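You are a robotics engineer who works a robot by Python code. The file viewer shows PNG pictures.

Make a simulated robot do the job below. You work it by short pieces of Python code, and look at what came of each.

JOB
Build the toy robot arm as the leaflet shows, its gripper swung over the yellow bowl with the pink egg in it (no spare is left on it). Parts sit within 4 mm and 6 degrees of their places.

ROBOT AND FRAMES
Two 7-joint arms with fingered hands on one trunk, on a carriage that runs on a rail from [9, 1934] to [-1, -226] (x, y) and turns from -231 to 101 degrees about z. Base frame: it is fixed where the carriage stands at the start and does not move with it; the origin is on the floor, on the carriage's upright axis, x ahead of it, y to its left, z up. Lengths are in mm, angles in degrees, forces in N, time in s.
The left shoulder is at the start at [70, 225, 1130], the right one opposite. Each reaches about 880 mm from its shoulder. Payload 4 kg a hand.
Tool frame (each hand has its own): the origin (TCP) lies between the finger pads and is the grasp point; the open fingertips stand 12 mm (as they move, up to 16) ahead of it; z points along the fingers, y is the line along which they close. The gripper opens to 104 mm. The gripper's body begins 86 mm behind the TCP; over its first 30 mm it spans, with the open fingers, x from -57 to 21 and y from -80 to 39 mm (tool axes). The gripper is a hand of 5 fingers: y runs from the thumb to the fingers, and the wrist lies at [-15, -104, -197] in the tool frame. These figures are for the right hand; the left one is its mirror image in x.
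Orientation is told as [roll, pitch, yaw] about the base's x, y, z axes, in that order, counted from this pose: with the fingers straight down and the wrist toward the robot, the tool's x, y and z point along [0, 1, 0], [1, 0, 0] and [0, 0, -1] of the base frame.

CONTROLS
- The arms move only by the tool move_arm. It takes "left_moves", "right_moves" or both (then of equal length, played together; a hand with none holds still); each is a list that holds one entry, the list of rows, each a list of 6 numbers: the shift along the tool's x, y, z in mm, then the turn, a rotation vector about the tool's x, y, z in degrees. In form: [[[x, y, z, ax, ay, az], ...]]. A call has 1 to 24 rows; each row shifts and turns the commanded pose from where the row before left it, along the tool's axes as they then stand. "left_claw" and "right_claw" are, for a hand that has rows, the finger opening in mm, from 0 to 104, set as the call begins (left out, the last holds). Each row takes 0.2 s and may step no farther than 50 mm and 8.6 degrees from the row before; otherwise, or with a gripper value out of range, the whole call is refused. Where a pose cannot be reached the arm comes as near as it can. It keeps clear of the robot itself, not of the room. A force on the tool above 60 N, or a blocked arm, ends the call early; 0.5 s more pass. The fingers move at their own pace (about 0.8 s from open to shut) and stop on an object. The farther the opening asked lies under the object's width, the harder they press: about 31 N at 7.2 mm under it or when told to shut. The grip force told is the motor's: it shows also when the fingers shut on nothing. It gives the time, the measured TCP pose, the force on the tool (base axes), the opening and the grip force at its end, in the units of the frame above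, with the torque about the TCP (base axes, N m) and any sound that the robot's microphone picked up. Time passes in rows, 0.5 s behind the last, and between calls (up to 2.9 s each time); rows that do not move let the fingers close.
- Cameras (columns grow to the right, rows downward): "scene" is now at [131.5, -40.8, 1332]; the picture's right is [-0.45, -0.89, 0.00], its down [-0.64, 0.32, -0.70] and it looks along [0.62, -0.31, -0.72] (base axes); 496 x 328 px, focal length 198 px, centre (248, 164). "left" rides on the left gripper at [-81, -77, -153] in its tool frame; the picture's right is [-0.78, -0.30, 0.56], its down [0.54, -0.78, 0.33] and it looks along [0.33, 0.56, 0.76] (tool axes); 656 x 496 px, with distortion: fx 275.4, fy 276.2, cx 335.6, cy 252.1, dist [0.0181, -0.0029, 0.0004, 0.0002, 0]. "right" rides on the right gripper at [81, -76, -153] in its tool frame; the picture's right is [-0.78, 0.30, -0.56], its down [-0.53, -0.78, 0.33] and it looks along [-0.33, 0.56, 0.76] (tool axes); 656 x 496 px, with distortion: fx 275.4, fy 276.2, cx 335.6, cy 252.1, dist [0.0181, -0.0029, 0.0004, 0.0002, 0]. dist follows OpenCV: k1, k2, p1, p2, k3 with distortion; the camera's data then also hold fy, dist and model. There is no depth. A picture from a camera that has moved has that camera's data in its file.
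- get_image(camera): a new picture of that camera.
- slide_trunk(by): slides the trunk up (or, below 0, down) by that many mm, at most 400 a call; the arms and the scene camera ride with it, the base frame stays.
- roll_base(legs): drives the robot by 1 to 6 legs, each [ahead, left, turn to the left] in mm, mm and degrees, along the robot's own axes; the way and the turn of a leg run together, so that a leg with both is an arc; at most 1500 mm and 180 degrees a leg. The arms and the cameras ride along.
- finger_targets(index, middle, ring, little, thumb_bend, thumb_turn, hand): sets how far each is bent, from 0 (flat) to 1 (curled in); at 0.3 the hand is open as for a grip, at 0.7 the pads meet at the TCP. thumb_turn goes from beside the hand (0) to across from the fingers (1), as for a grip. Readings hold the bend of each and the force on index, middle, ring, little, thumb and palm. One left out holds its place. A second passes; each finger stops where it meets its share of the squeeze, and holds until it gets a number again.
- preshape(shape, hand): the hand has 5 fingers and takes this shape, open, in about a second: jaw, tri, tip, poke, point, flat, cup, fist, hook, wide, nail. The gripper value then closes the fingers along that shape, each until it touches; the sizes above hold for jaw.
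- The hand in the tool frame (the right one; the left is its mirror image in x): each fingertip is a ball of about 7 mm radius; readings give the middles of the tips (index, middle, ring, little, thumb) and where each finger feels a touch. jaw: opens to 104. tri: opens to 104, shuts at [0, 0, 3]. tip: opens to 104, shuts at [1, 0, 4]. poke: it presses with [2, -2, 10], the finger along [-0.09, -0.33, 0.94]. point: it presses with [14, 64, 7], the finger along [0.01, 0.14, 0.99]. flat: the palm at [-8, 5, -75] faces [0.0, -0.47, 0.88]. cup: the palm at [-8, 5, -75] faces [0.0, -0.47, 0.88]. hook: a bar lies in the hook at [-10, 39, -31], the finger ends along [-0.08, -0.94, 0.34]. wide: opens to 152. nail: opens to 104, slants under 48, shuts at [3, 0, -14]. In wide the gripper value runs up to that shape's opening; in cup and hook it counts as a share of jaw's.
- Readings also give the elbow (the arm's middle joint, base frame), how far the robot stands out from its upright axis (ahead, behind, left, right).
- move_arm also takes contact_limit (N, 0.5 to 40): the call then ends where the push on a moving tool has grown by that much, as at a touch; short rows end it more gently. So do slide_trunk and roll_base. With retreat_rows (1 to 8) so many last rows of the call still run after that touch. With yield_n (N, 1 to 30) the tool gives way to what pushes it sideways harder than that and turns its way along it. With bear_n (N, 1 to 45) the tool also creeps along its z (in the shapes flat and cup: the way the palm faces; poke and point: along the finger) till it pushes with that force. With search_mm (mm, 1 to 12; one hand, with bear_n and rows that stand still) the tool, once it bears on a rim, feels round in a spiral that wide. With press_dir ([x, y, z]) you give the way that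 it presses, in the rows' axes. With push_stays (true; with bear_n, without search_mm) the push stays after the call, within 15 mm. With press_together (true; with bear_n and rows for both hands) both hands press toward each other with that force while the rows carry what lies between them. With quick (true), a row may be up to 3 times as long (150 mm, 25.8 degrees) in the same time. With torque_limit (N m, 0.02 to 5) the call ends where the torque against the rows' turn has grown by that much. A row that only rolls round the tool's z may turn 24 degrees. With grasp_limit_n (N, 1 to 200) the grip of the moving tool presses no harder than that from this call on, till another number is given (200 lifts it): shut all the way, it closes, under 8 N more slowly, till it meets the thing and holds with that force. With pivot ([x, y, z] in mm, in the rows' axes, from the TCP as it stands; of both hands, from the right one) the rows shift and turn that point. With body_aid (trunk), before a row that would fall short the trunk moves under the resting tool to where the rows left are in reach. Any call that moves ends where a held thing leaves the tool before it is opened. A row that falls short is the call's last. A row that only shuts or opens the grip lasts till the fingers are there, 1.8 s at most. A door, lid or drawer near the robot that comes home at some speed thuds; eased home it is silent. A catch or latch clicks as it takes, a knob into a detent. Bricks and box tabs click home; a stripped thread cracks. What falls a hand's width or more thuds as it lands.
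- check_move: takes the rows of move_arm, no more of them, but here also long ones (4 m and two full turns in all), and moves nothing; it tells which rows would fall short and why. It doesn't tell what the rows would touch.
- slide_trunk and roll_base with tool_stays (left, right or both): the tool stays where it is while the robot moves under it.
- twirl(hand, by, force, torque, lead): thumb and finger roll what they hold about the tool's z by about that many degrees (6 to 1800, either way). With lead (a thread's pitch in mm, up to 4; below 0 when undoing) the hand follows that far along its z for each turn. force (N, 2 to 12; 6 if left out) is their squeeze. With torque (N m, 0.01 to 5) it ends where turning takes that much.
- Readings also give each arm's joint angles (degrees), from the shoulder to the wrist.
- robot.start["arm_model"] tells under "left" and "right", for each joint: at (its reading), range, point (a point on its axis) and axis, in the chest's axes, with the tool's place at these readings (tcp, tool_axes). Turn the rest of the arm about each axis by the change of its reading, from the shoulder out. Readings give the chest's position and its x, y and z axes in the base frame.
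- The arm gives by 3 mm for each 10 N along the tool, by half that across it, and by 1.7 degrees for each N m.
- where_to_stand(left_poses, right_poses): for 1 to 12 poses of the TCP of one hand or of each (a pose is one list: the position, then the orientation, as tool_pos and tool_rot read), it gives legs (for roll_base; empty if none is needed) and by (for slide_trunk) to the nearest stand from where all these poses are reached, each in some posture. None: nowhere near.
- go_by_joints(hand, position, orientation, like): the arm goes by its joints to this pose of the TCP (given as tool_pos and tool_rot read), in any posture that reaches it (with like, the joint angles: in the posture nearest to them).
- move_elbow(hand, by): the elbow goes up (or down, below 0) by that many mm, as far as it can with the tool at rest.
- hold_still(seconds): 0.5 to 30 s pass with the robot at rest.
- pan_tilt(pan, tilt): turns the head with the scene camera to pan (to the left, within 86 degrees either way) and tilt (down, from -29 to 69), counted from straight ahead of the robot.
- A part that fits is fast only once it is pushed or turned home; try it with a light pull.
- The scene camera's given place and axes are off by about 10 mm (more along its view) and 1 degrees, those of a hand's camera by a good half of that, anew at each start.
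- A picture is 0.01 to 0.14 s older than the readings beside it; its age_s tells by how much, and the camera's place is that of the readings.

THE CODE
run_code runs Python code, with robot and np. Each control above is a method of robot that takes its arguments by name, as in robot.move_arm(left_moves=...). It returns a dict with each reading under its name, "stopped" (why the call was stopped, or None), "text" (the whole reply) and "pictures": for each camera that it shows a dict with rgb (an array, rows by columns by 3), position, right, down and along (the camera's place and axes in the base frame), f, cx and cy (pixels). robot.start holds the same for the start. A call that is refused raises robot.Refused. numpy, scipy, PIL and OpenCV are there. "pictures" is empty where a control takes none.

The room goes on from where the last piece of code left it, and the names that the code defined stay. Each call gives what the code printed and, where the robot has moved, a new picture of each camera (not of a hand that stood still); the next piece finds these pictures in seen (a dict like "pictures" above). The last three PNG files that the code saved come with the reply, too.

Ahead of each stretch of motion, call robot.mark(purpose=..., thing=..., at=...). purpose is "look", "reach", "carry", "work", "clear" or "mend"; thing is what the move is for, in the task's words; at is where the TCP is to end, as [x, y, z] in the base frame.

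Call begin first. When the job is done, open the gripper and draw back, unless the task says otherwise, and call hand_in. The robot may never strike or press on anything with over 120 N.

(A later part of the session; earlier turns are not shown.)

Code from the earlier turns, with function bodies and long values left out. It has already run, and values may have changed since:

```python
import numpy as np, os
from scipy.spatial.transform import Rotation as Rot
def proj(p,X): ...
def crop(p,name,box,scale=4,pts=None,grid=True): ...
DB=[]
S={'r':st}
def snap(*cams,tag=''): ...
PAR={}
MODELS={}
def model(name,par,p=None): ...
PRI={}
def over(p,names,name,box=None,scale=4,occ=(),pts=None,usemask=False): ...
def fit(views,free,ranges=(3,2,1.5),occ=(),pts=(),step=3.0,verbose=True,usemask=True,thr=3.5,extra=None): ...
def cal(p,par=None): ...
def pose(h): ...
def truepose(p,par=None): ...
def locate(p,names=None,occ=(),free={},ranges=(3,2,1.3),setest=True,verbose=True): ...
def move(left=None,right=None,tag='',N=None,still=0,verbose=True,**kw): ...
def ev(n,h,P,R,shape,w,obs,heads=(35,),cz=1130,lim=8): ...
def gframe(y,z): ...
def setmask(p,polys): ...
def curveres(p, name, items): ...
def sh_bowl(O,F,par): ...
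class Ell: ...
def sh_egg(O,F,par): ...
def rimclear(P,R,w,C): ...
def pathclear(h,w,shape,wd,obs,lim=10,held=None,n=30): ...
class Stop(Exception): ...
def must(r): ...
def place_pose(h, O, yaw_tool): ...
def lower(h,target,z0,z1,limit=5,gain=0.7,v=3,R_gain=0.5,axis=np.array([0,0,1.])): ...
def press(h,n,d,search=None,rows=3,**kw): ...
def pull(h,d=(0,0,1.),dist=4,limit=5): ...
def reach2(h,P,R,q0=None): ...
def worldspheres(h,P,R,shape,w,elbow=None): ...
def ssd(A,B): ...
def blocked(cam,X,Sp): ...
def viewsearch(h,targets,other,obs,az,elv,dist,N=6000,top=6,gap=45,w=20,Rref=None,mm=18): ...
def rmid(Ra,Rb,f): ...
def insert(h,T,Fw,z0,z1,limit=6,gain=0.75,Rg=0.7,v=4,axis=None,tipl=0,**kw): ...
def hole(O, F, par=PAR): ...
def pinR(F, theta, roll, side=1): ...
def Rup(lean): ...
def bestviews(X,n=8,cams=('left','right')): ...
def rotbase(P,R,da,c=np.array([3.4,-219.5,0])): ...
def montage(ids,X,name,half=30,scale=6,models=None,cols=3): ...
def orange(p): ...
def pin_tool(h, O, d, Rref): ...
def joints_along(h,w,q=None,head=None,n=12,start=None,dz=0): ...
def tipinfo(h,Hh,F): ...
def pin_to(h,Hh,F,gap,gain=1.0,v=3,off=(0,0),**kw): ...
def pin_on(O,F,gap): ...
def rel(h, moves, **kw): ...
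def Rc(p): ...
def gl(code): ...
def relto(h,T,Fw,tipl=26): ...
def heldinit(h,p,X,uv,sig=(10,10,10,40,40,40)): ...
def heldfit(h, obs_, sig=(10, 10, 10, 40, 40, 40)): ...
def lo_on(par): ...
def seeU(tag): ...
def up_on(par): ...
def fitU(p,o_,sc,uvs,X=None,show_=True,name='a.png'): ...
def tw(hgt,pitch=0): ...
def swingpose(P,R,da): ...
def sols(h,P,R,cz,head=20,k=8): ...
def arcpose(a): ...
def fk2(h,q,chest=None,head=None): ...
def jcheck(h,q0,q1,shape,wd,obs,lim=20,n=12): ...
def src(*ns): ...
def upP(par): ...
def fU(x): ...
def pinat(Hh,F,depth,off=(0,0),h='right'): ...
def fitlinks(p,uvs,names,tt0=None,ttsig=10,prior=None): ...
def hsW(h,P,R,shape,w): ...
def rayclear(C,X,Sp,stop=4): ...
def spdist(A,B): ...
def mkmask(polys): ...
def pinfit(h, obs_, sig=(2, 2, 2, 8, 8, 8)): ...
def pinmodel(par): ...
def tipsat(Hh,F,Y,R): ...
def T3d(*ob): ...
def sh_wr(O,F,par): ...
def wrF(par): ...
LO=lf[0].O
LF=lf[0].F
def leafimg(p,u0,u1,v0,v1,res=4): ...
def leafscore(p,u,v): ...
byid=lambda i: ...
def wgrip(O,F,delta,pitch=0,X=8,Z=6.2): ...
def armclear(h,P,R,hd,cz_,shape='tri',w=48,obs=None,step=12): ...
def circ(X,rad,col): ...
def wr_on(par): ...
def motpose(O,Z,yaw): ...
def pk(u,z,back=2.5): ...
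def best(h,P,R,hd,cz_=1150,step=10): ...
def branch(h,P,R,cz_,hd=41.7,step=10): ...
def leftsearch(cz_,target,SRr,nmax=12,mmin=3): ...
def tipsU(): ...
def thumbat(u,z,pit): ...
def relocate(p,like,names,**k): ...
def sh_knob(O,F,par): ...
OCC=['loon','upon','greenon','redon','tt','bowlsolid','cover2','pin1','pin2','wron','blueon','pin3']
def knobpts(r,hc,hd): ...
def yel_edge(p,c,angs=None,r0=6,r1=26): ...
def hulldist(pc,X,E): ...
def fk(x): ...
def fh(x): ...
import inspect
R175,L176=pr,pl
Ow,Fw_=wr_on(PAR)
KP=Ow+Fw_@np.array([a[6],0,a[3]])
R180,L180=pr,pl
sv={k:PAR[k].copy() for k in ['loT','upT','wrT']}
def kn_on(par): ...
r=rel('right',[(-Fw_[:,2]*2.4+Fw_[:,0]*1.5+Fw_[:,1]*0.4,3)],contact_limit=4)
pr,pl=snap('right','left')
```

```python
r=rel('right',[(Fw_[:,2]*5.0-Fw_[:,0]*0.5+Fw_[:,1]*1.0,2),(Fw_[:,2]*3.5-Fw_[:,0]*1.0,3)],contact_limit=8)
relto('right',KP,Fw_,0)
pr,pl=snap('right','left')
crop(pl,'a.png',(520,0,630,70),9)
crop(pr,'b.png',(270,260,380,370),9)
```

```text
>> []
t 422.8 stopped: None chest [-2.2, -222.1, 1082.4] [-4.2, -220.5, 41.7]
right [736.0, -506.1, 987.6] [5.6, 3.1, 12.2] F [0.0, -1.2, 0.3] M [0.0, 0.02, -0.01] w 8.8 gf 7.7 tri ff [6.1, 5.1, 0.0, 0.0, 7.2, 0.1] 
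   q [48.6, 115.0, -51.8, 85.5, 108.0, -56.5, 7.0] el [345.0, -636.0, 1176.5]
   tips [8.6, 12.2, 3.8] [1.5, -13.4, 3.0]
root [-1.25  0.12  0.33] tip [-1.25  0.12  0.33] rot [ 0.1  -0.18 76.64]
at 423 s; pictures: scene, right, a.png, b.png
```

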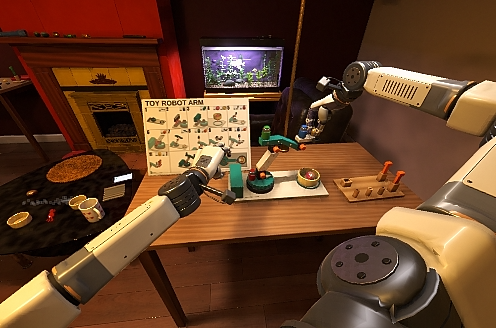

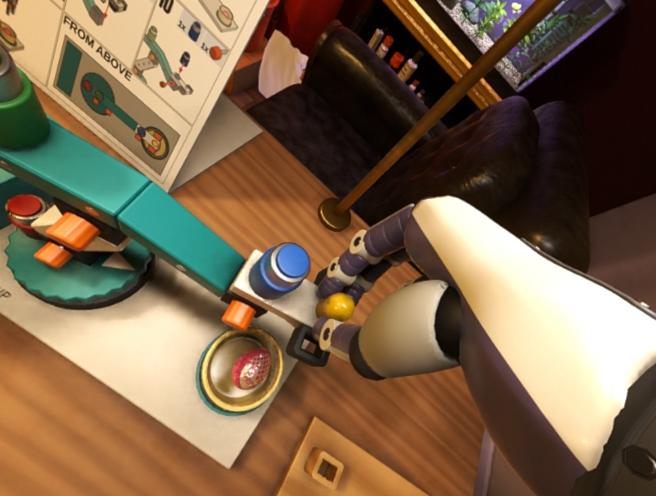

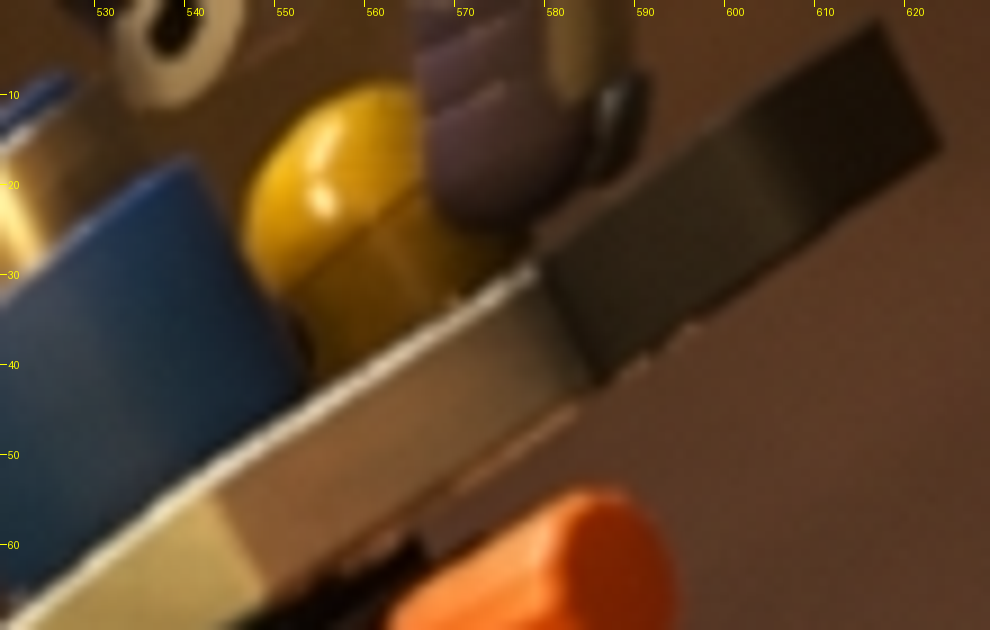

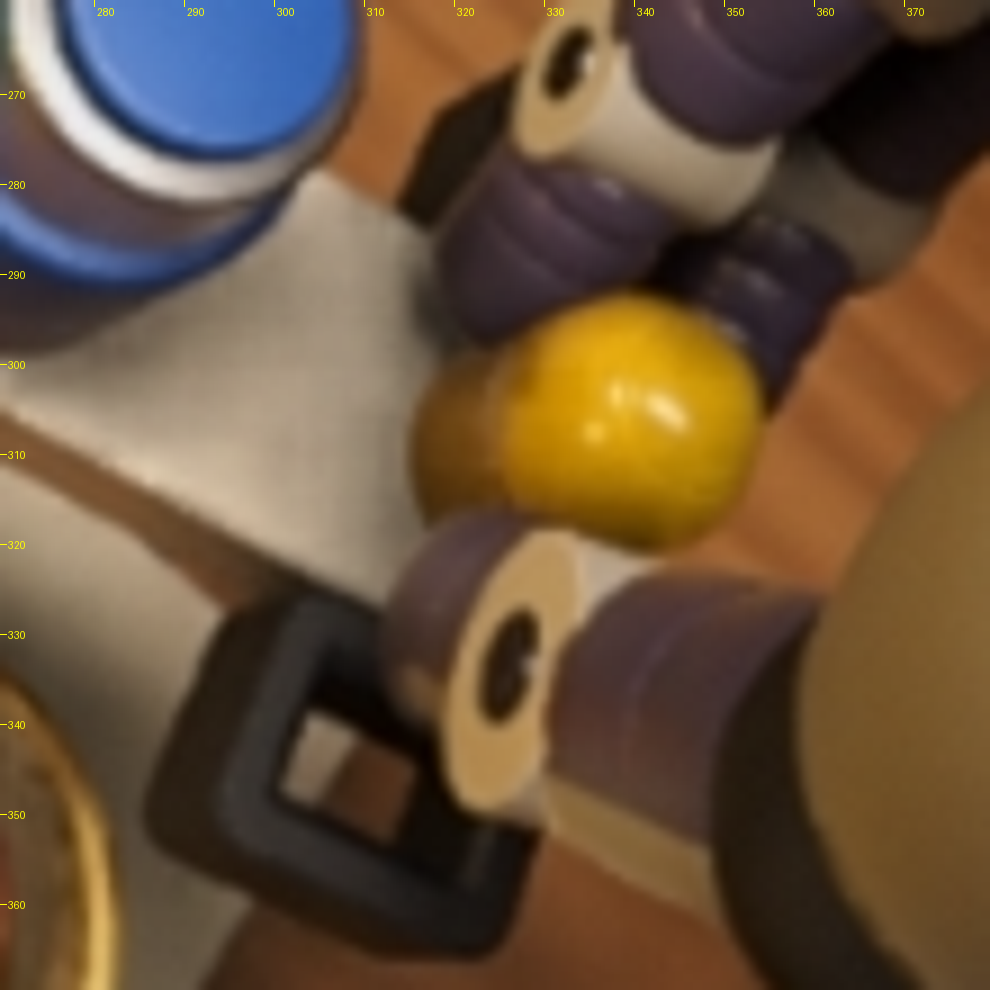

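```python
r=rel('right',[(Fw_[:,2]*4.5,3)],contact_limit=3)
relto('right',KP,Fw_,0)
pr,pl=snap('right','left')
crop(pl,'a.png',(520,0,630,70),9)
crop(pr,'b.png',(270,260,380,370),9)
```

```text
>> []
t 423.6 stopped: None chest [-0.3, -222.6, 1082.5] [-4.2, -220.5, 41.7]
right [738.2, -507.0, 991.3] [5.6, 3.0, 12.2] F [0.0, 0.0, -0.6] M [0.01, 0.05, 0.0] w 8.7 gf 8.1 tri ff [6.3, 4.9, 0.1, 0.0, 7.3, 0.0] 
   q [48.5, 115.0, -51.1, 85.2, 108.0, -57.1, 7.0] el [339.9, -637.6, 1178.9]
   tips [8.6, 12.2, 3.8] [1.5, -13.4, 3.0]
root [-0.1   2.08  4.11] tip [-0.1   2.08  4.11] rot [ 0.19 -0.24 76.65]
at 424 s; pictures: scene, right, a.png, b.png
```

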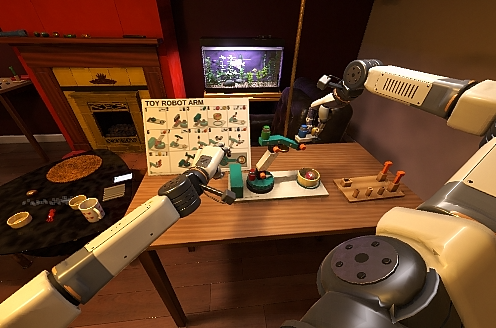

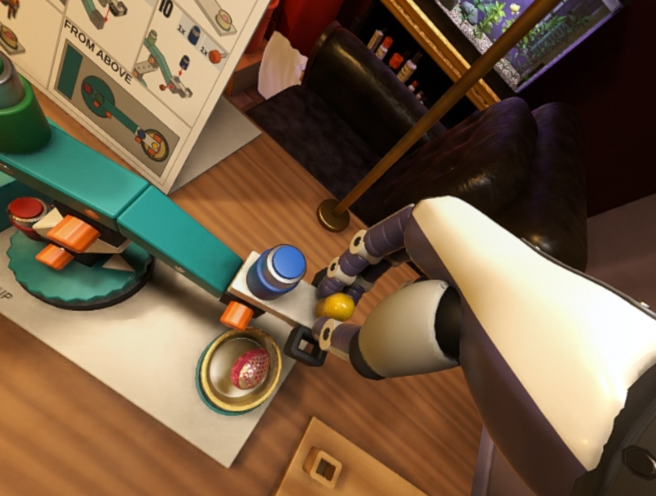

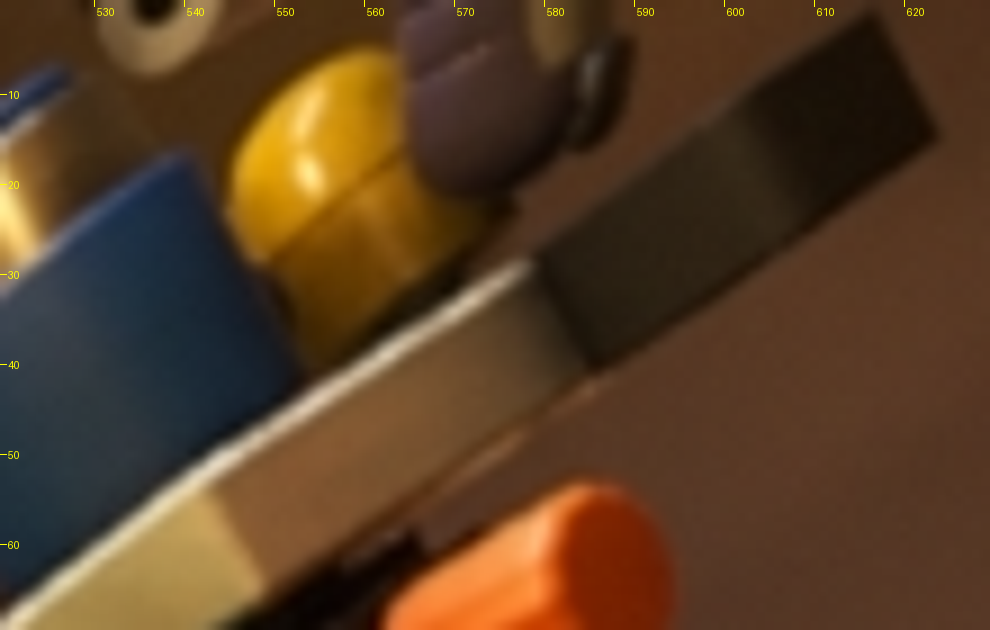

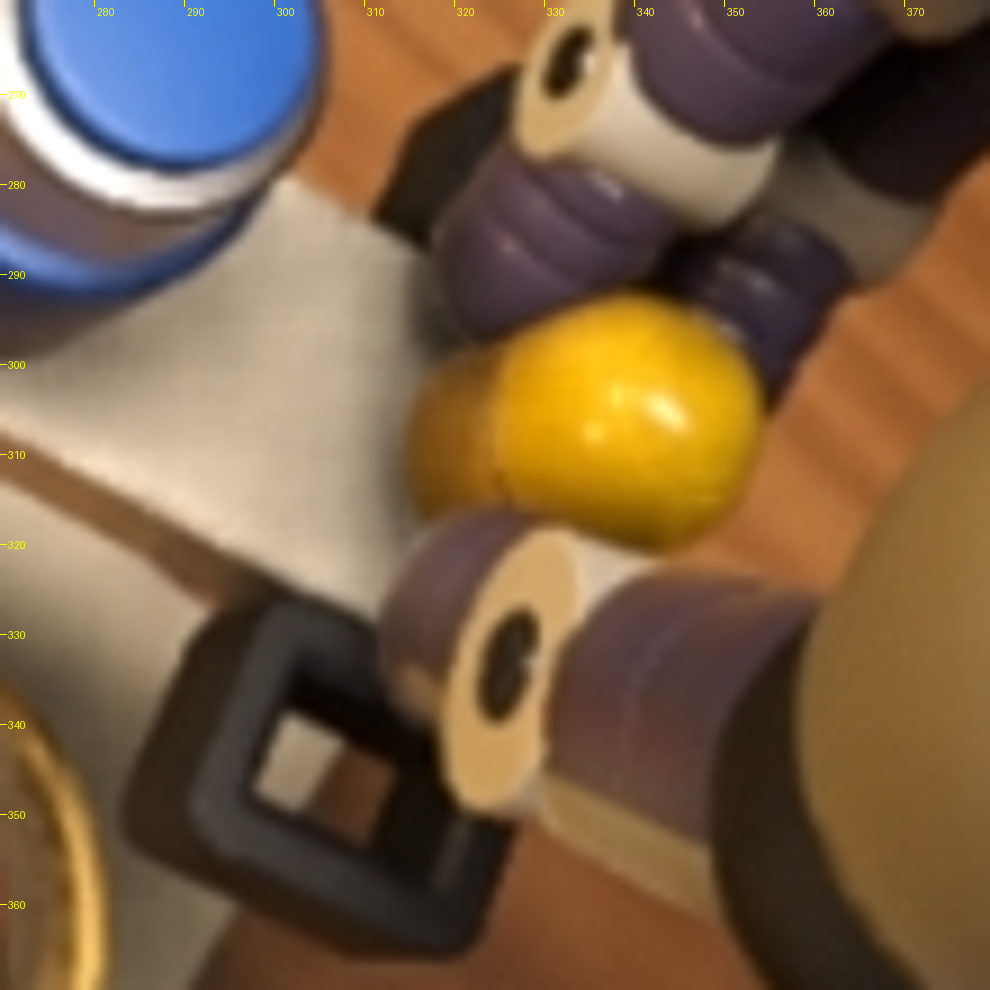

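```python
R190,L190=pr,pl
R190['mask']=byid(80)['mask']; L190['mask']=byid(116)['mask']
for k in sv: PAR[k]=sv[k].copy()
relocate(L190,L176,['plate','drum','tt','cover2','redon','bowlon','loon'],occ=OCC)
locate(R190,['plate','leaf','bowlon','pole','tt','drum'],occ=OCC+['held_right'])
fit([(R190,['wron','blueon','upon','greenon','pin3','pin2','loon']),(L190,['wron','blueon','upon','greenon','pin3','pin2','loon'])],{'wrT':[0,1,2,3],'upT':[0,1,2,3],'loT':[0,1,2,3]},occ=OCC,ranges=(3,2,1.5))
Ow,Fw2=wr_on(PAR); a=PAR['wr']; KP2=Ow+Fw2@np.array([a[6],0,a[3]]); print(KP2,np.degrees(Rot.from_matrix(Fw2).as_euler('ZYX')))
relto('right',KP2,Fw2,0)
def bigcrop(p,name,box,sc,gain=1.0,gam=0.7):
    from PIL import Image
    q=dict(p); q['rgb']=(255*np.clip(gain*p['rgb']/255.,0,1)**gam).astype(np.uint8); crop(q,name,box,sc)
bigcrop(L190,'a.png',(535,0,595,50),17,1.3)
bigcrop(L176,'b.png',(525,0,585,50),17,1.3)
over(L190,['wron','blueon','knobw'],'c.png',box=(520,0,630,70),scale=9,occ=['loon','upon','wron','blueon'])
```

```text
rms [(189, 227, 0.41)]
  i_189 [ 0.03  0.71 -0.34 -0.04  0.08 -0.02] +- [0.2  0.27 0.18 0.05 0.05 0.04]
  tool [ 661.24 -190.68  926.61] [  0.05 -46.95 -22.06] | minus est [-0.09  0.25 -0.18] | minus reading [ 0.44 -0.08 -0.79]
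rms [(188, 317, 0.37)]
  i_188 [-0.4   0.23 -0.66 -0.13 -0.   -0.08] +- [0.26 0.26 0.17 0.04 0.04 0.02]
  tool [ 737.78 -507.42  991.45] [ 5.67  3.1  12.17] | minus est [-0.42 -0.42  0.15] | minus reading [-0.42 -0.42  0.15]
rms [(188, 828, 0.6), (189, 703, 0.6)]
  wrT [ 1.2  -0.77 -1.73  0.7 ] +- [0.09 0.07 0.13 0.1 ]
  upT [-0.95  2.    2.66  1.34] +- [0.09 0.05 0.14 0.19]
  loT [ 0.89  0.79 -2.11 -2.3 ] +- [0.08 0.02 0.08 0.18]
[ 737.98 -506.16  973.45] [-78.65   2.05  -1.13]
root [0.73 2.02 4.35] tip [0.73 2.02 4.35] rot [ 1.03  0.07 76.98]
at 424 s; pictures: a.png, b.png, c.png
```

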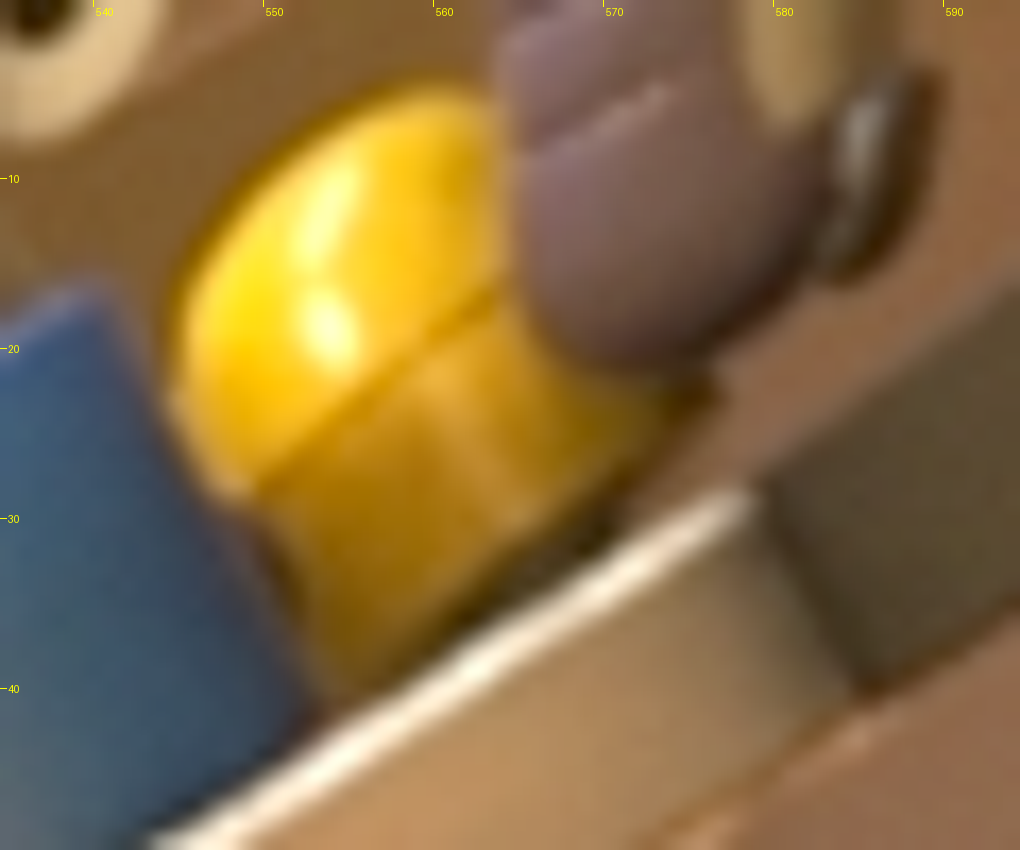

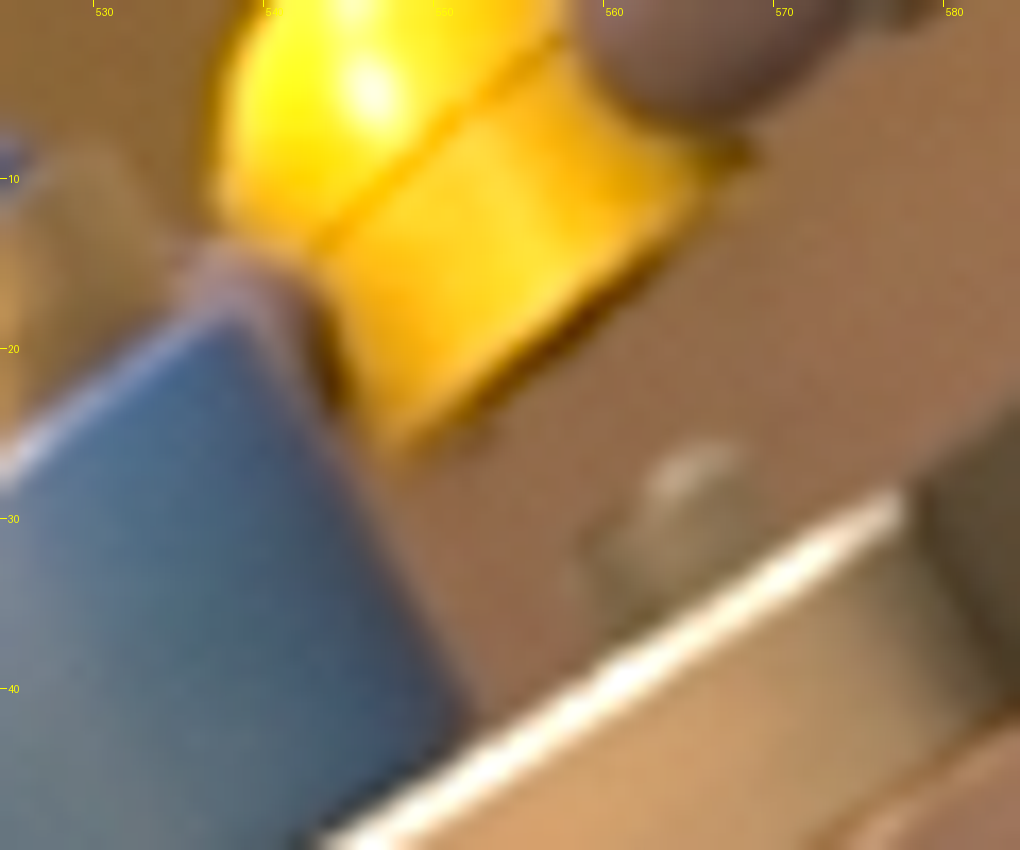

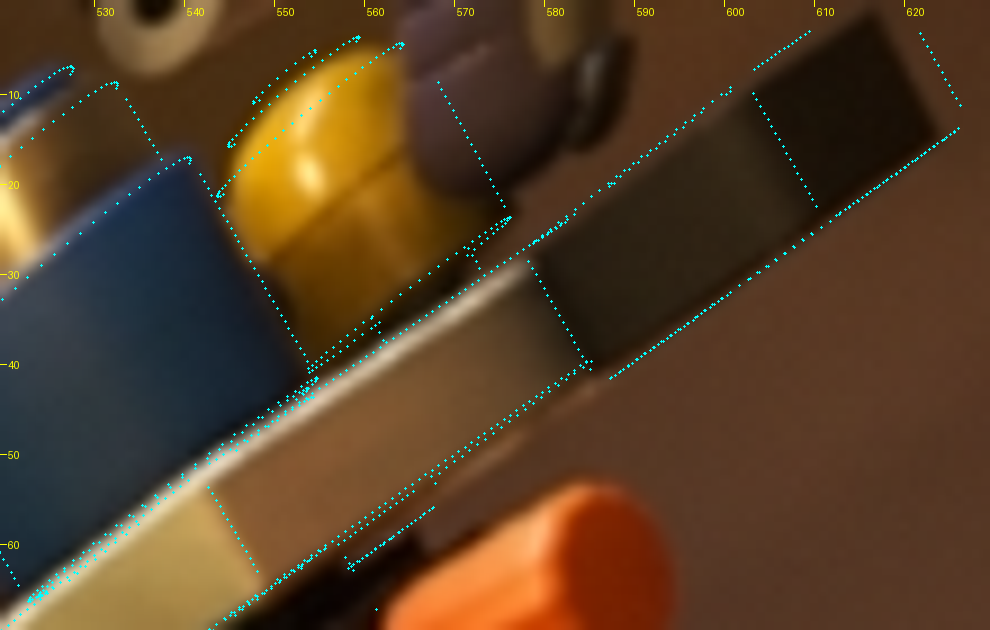

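```python
robot.mark(purpose='mend',thing='yellow knob',at=[738,-507,993])
P,R=pose('right')
r=must(move(right=[(P+Fw2[:,2]*2.0-Fw2[:,1]*0.7,R,1.0)],right_claw=19))
pr,pl=snap('right','left')
bigcrop(pl,'a.png',(525,0,605,60),12,1.3)
crop(pr,'b.png',(270,260,380,370),9)
```

```text
(off target by [-1.05  1.72  1.93] 0.1 )
t 425.4 stopped: None chest [-0.3, -222.7, 1082.5] [-4.2, -220.5, 41.7]
right [736.1, -505.9, 995.4] [5.7, 3.1, 12.1] F [-0.1, 0.6, 0.6] M [0.01, -0.01, 0.01] w 17.7 gf 0.1 tri ff [0.0, 0.1, 0.0, 0.0, 0.0, 0.0] 
   q [48.5, 115.2, -50.8, 85.4, 108.0, -57.4, 7.2] el [342.0, -641.4, 1181.1]
at 425 s; pictures: scene, right, a.png, b.png
```

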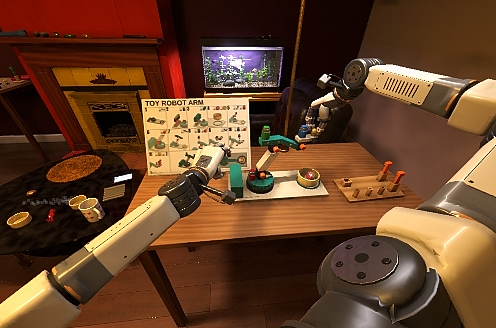

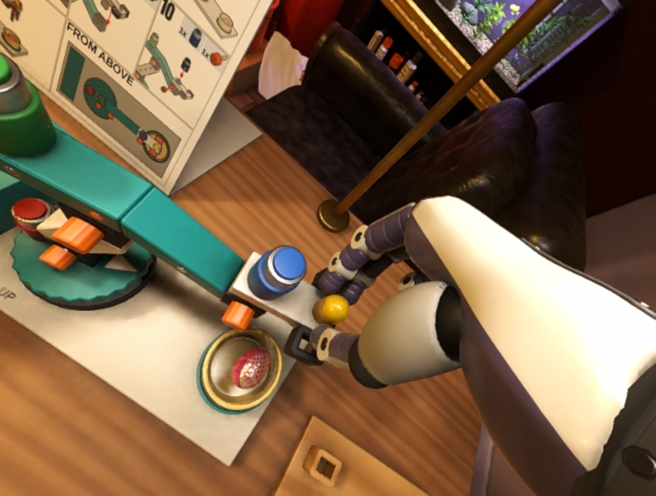

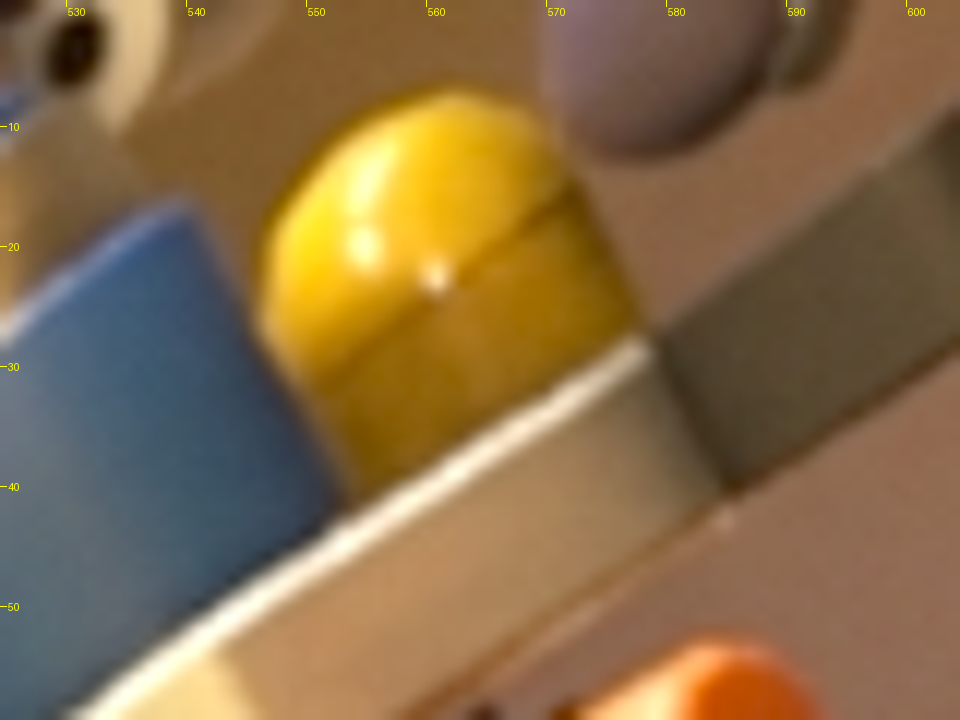

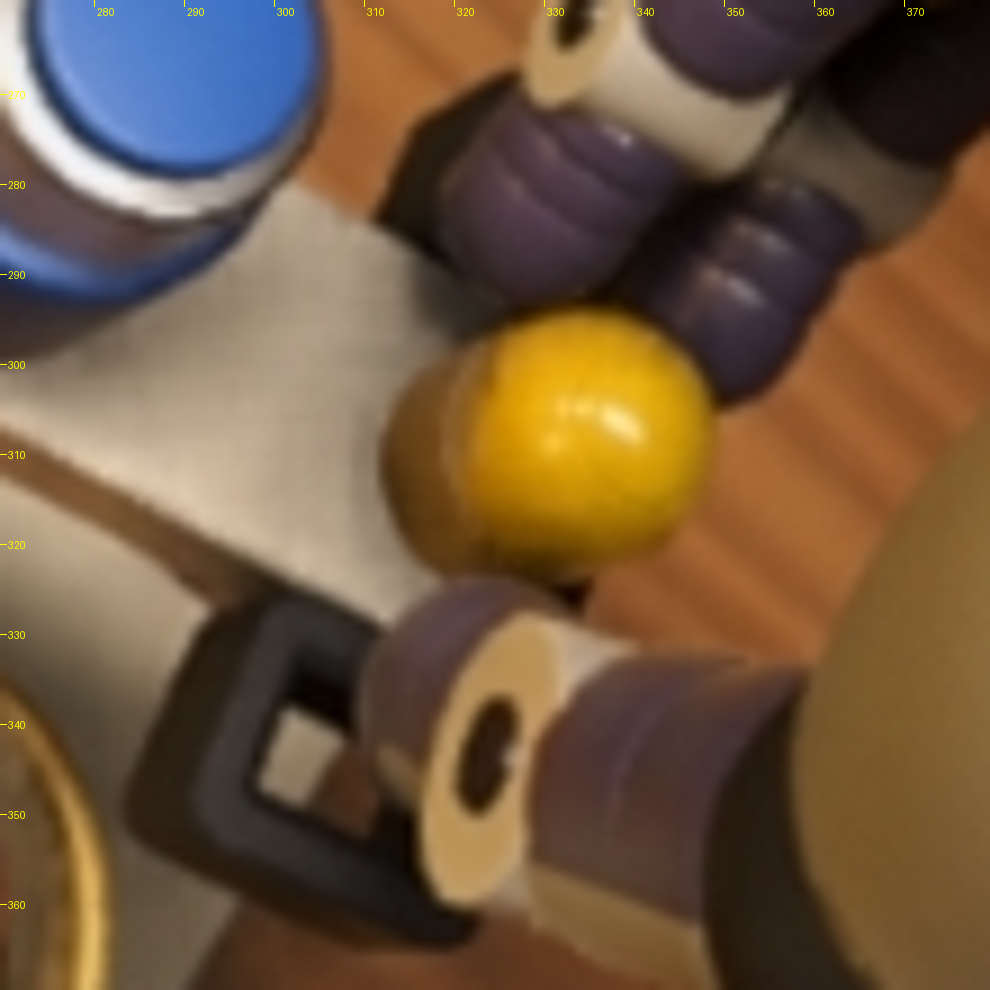

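```python
R193,L193=pr,pl
R193['mask']=byid(80)['mask']|byid(77)['mask'] if byid(80)['mask'].dtype==bool else byid(80)['mask']; L193['mask']=byid(116)['mask']
print(byid(80)['mask'].dtype, byid(80)['mask'].mean())
relocate(L193,L190,['plate','drum','tt','cover2','redon','bowlon','loon'],occ=OCC)
locate(R193,['plate','leaf','bowlon','pole','tt','drum'],occ=OCC)
fit([(R193,['wron','blueon','upon','greenon','pin3','pin2','loon']),(L193,['wron','blueon','upon','greenon','pin3','pin2','loon'])],{'wrT':[0,1,2,3],'upT':[0,1,2,3],'loT':[0,1,2,3]},occ=OCC,ranges=(2,1.5))
Ow,Fw2=wr_on(PAR); a=PAR['wr']; KP2=Ow+Fw2@np.array([a[6],0,a[3]]); print(KP2,np.degrees(Rot.from_matrix(Fw2).as_euler('ZYX')))
for h_ in (0,10,12,14,16,22,24,26):
    print(h_, np.round(np.array(proj(cal(L193),KP2+Fw2[:,2]*h_)).ravel()[:2],1), np.round(np.array(proj(cal(R193),KP2+Fw2[:,2]*h_)).ravel()[:2],1))
P,R=truepose(R193)
for i,t in enumerate(S['r']['right_fingertips']): print(i,Fw2.T@(P+R@np.array(t)-KP2))
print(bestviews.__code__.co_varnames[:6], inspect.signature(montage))
```

```text
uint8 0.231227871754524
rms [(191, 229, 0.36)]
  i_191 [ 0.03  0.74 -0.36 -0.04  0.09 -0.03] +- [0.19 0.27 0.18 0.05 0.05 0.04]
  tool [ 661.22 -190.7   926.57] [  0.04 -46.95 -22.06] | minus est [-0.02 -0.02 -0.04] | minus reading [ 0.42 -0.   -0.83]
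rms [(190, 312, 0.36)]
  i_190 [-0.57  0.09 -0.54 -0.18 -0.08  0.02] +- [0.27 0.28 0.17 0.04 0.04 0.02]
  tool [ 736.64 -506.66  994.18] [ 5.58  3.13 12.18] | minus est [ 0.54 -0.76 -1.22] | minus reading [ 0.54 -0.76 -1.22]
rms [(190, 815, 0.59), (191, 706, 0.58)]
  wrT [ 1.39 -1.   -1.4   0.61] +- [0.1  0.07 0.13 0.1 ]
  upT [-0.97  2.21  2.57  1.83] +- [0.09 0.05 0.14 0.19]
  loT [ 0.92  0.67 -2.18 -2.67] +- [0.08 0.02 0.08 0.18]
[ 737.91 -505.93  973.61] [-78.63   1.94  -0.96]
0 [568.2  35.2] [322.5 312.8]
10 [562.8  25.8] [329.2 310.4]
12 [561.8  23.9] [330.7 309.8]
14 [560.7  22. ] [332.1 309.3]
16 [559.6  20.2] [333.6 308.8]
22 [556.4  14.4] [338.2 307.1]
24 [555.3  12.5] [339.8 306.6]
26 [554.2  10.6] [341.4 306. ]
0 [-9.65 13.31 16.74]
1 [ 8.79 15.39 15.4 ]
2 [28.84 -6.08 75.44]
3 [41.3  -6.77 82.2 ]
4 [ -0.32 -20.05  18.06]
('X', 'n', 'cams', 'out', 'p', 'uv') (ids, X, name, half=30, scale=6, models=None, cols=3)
at 425 s; pictures: none, as the robot has not moved
```

```python
P,R=pose('right')
r=must(move(right=[(P-Fw2[:,2]*3.0+Fw2[:,0]*0.3,R,1.5)],right_claw=0,grasp_limit_n=14,still=3))
print(r['right_fingertips'],r.get('right_touch'))
pr,pl=snap('right','left')
bigcrop(pl,'a.png',(525,0,605,60),12,1.3)
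crop(pr,'b.png',(270,260,380,370),9)
```

```text
t 427.1 stopped: None chest [-0.6, -222.6, 1082.5] [-4.2, -220.5, 41.7]
right [735.8, -507.3, 991.8] [5.7, 3.0, 12.1] F [-0.2, -0.3, 1.8] M [0.0, -0.06, 0.03] w 9.4 gf 12.0 tri ff [4.9, 6.0, 0.0, 0.0, 11.0, 0.1] 
   q [48.7, 115.2, -51.5, 85.6, 108.0, -56.9, 7.0] el [342.0, -640.5, 1174.5]
[[9.0, 11.7, 3.7], [-10.7, 13.1, 3.8], [-25.1, -5.4, -64.5], [-36.4, -6.2, -70.9], [0.6, -13.7, 4.5]] [[5.5, 9.1, 3.7], [-6.9, 8.4, 4.0], None, None, [0.5, -6.6, 2.8]]
at 427 s; pictures: scene, right, a.png, b.png
```

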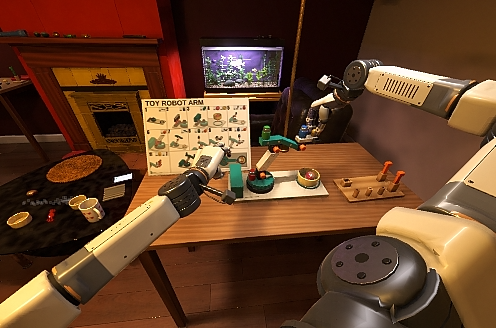

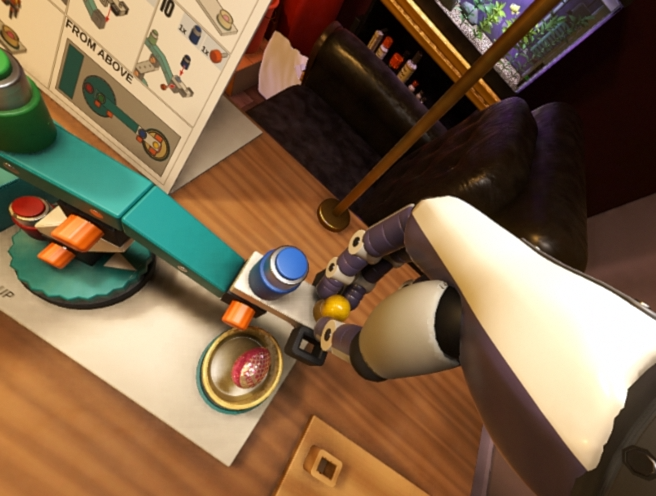

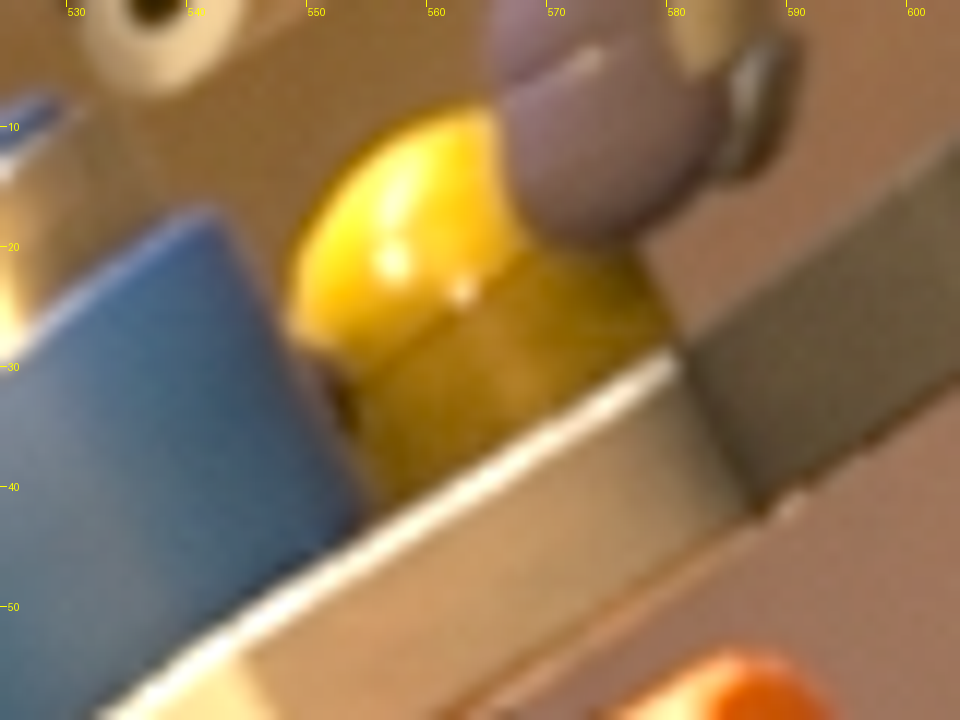

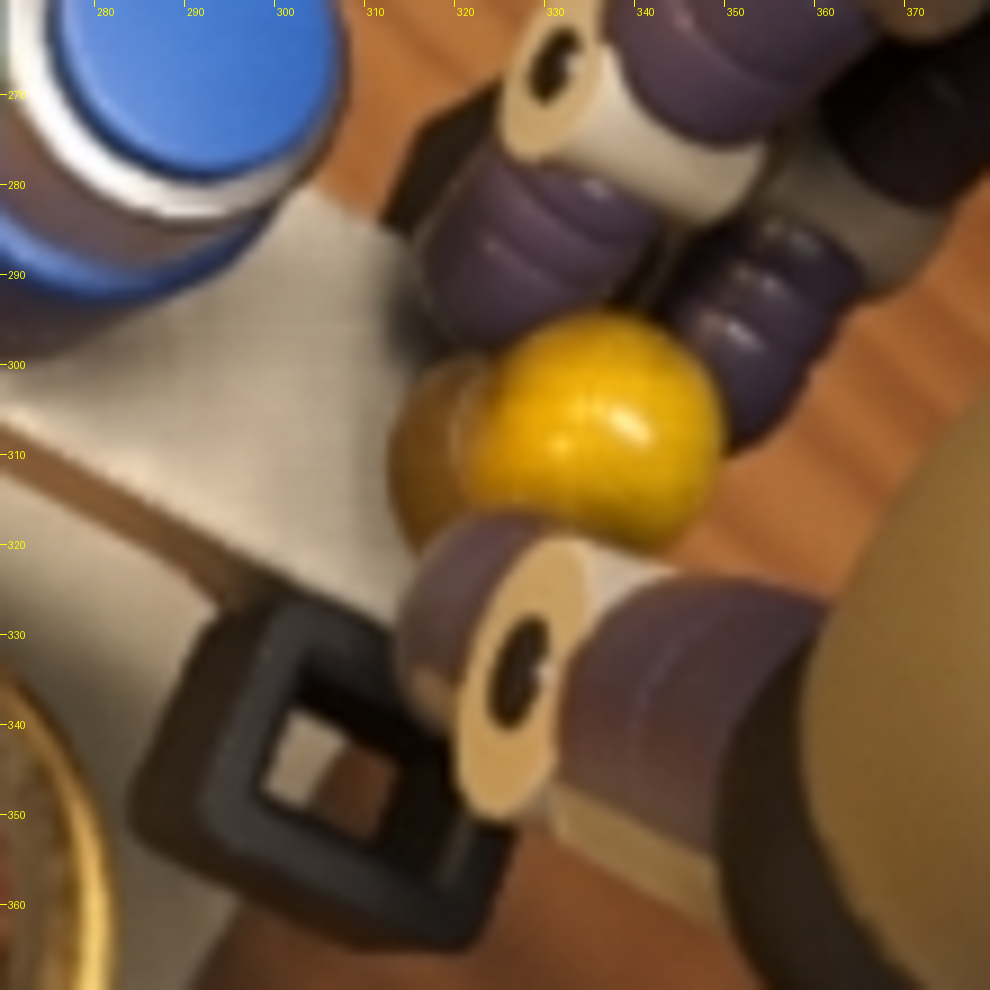

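```python
robot.mark(purpose='work',thing='yellow knob',at=[735,-508,986])
r=rel('right',[(-Fw2[:,2]*7.0+Fw2[:,0]*2.0,6)],contact_limit=5.5)
print(r['right_fingertips'],r.get('right_touch'))
pr,pl=snap('right','left')
bigcrop(pl,'a.png',(525,0,605,60),12,1.3)
crop(pr,'b.png',(270,260,380,370),9)
```

```text
>> []
t 428.6 stopped: None chest [-1.0, -223.6, 1082.9] [-4.2, -220.6, 41.6]
right [736.3, -508.3, 988.6] [5.7, 2.9, 12.2] F [0.2, -1.9, 6.0] M [-0.01, 0.0, 0.03] w 10.5 gf 14.1 tri ff [6.9, 9.1, 0.0, 0.1, 14.5, 0.0] 
   q [49.0, 115.3, -52.4, 85.7, 108.1, -56.1, 6.8] el [342.3, -638.5, 1174.8]
   tips [8.4, 11.4, 3.7] [0.6, -13.7, 4.5]
[[8.4, 11.4, 3.7], [-8.8, 13.1, 3.8], [-25.1, -4.6, -65.9], [-36.4, -6.2, -70.9], [0.6, -13.7, 4.5]] [[4.8, 7.5, 4.1], [-6.3, 8.7, 5.1], None, None, [-1.0, -7.2, 3.0]]
at 429 s; pictures: scene, right, a.png, b.png
```

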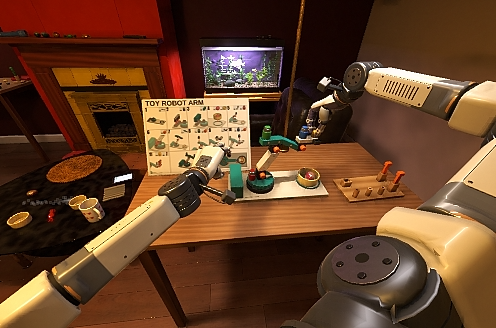

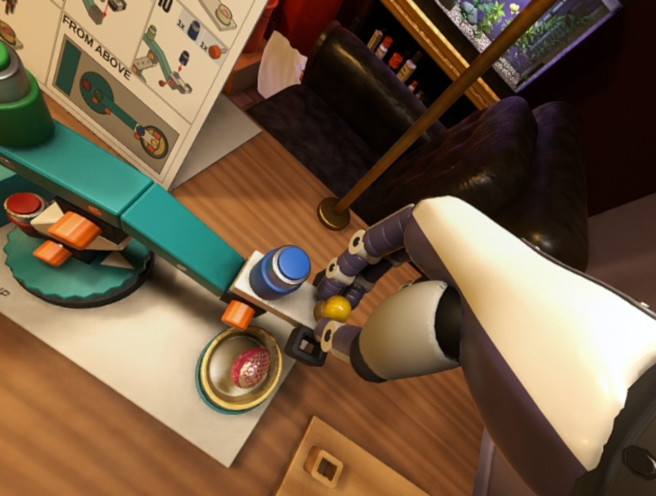

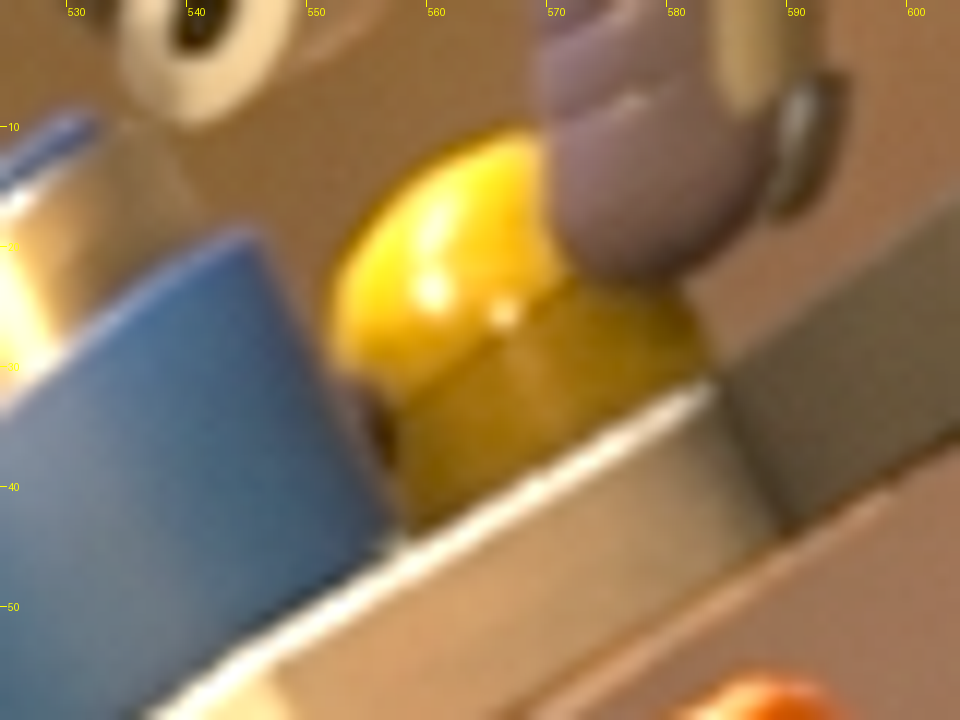

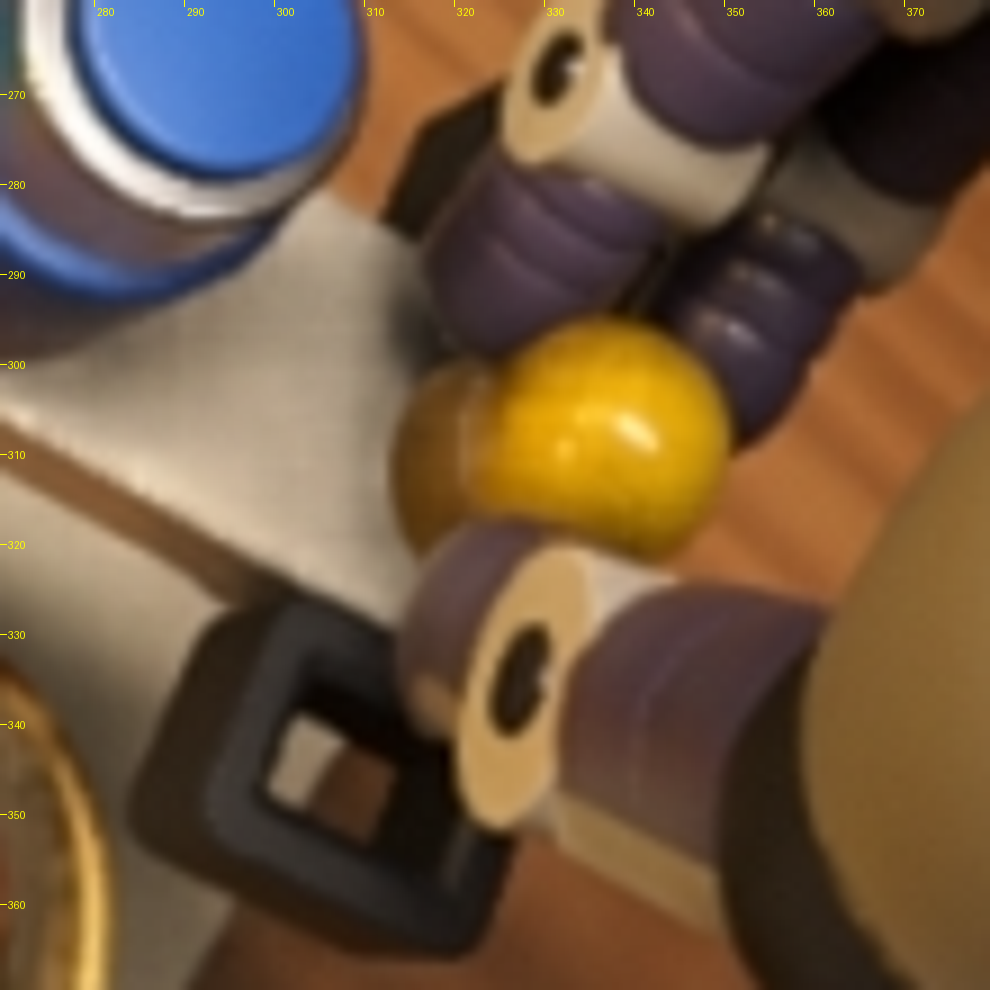

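```python
from PIL import Image
print(LO,LF)
im=leafimg(R175,-50,450,-50,400,2); Image.fromarray(im).save('a.png')
res=[]
for p in DB:
    try:
        c=cal(p)
    except Exception as e: continue
    res.append(p['id'])
print(len(res))
print([o.verts() for o in model('leaf',PAR) if hasattr(o,'verts')][:1])
```

```text
[808.98 120.59 784.61] [[-0.01  0.5  -0.87]
 [-1.   -0.    0.01]
 [ 0.    0.87  0.5 ]]
196
[array([[ 809.85,  120.58,  784.11],
       [ 807.34, -300.52,  784.11],
       [ 957.18, -301.41, 1044.49],
       [ 959.69,  119.69, 1044.49],
       [ 808.98,  120.59,  784.61],
       [ 806.48, -300.51,  784.61],
       [ 956.32, -301.4 , 1044.99],
       [ 958.83,  119.7 , 1044.99]])]
at 429 s; pictures: a.png
```

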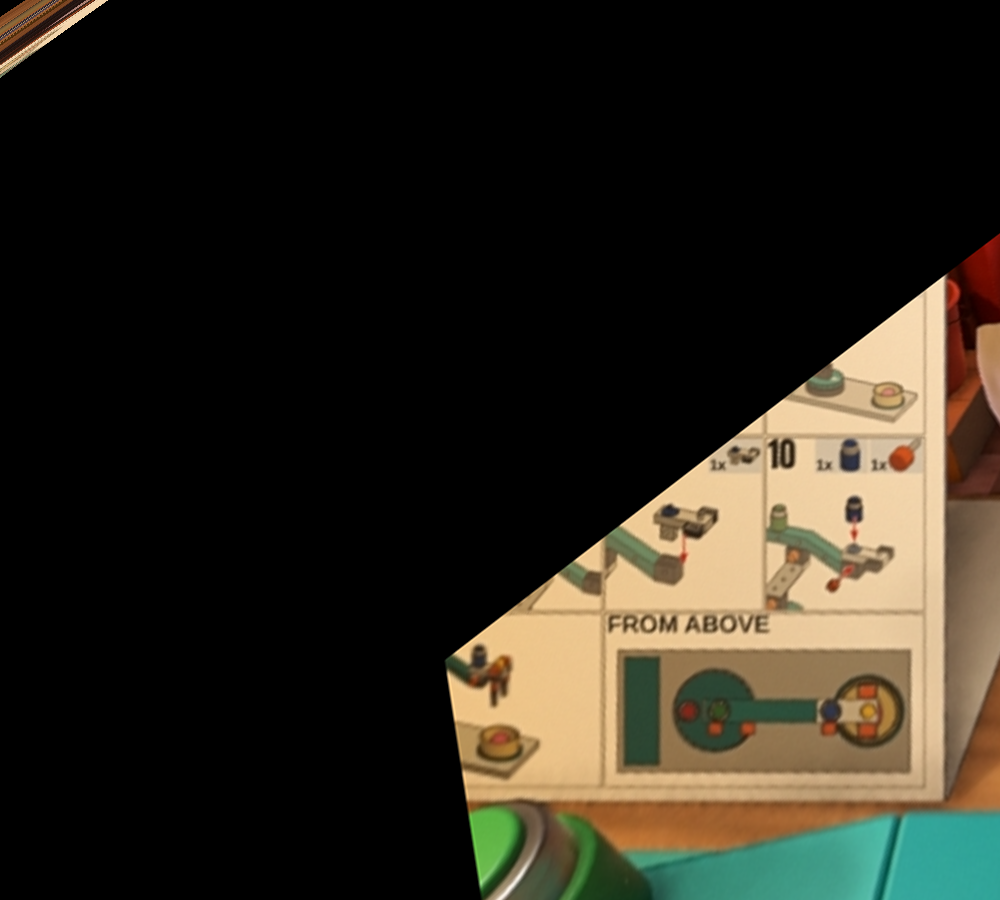

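```python
X11=LO+50*LF[:,0]+50*LF[:,1]
cands=[]
for p in DB:
    c=cal(p); uv=np.array(proj(c,X11)).ravel(); uv2=np.array(proj(c,X11+LF[:,0]*10)).ravel(); uv3=np.array(proj(c,X11+LF[:,1]*10)).ravel()
    H_,W_=p['rgb'].shape[:2]
    if 20<uv[0]<W_-20 and 20<uv[1]<H_-20 and (X11-np.array(c['position']))@np.array(c['along'])>0:
        a_=uv2[:2]-uv[:2]; b_=uv3[:2]-uv[:2]; cands.append((abs(a_[0]*b_[1]-a_[1]*b_[0])/100,p['id'],p['cam']))
cands.sort(reverse=True); print(cands[:20])
ims=[leafimg(byid(i),5,180,5,100,3) for _,i,_ in cands[:6]]
Image.fromarray(np.vstack([np.hstack(ims[k:k+2]) for k in (0,2,4)])).save('a.png')
```

```text
[(np.float64(1.2276231438014515), 31, 'left'), (np.float64(1.0300696948803885), 29, 'left'), (np.float64(0.874603482462185), 3, 'left'), (np.float64(0.8580815627671612), 88, 'right'), (np.float64(0.8548458025008746), 89, 'right'), (np.float64(0.7838360700255462), 12, 'left'), (np.float64(0.7554194460359366), 21, 'left'), (np.float64(0.6615012944170917), 179, 'left'), (np.float64(0.661160420328917), 181, 'left'), (np.float64(0.6609949662499883), 187, 'left'), (np.float64(0.6604924678544134), 193, 'left'), (np.float64(0.6599480384781039), 191, 'left'), (np.float64(0.6597589343831386), 189, 'left'), (np.float64(0.6594370251870152), 185, 'left'), (np.float64(0.6591661412190096), 183, 'left'), (np.float64(0.6579859898260436), 176, 'left'), (np.float64(0.6535322591323807), 166, 'left'), (np.float64(0.6532517103406021), 171, 'left'), (np.float64(0.6531830273675806), 162, 'left'), (np.float64(0.6529345936588682), 158, 'left')]
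at 429 s; pictures: a.png
```

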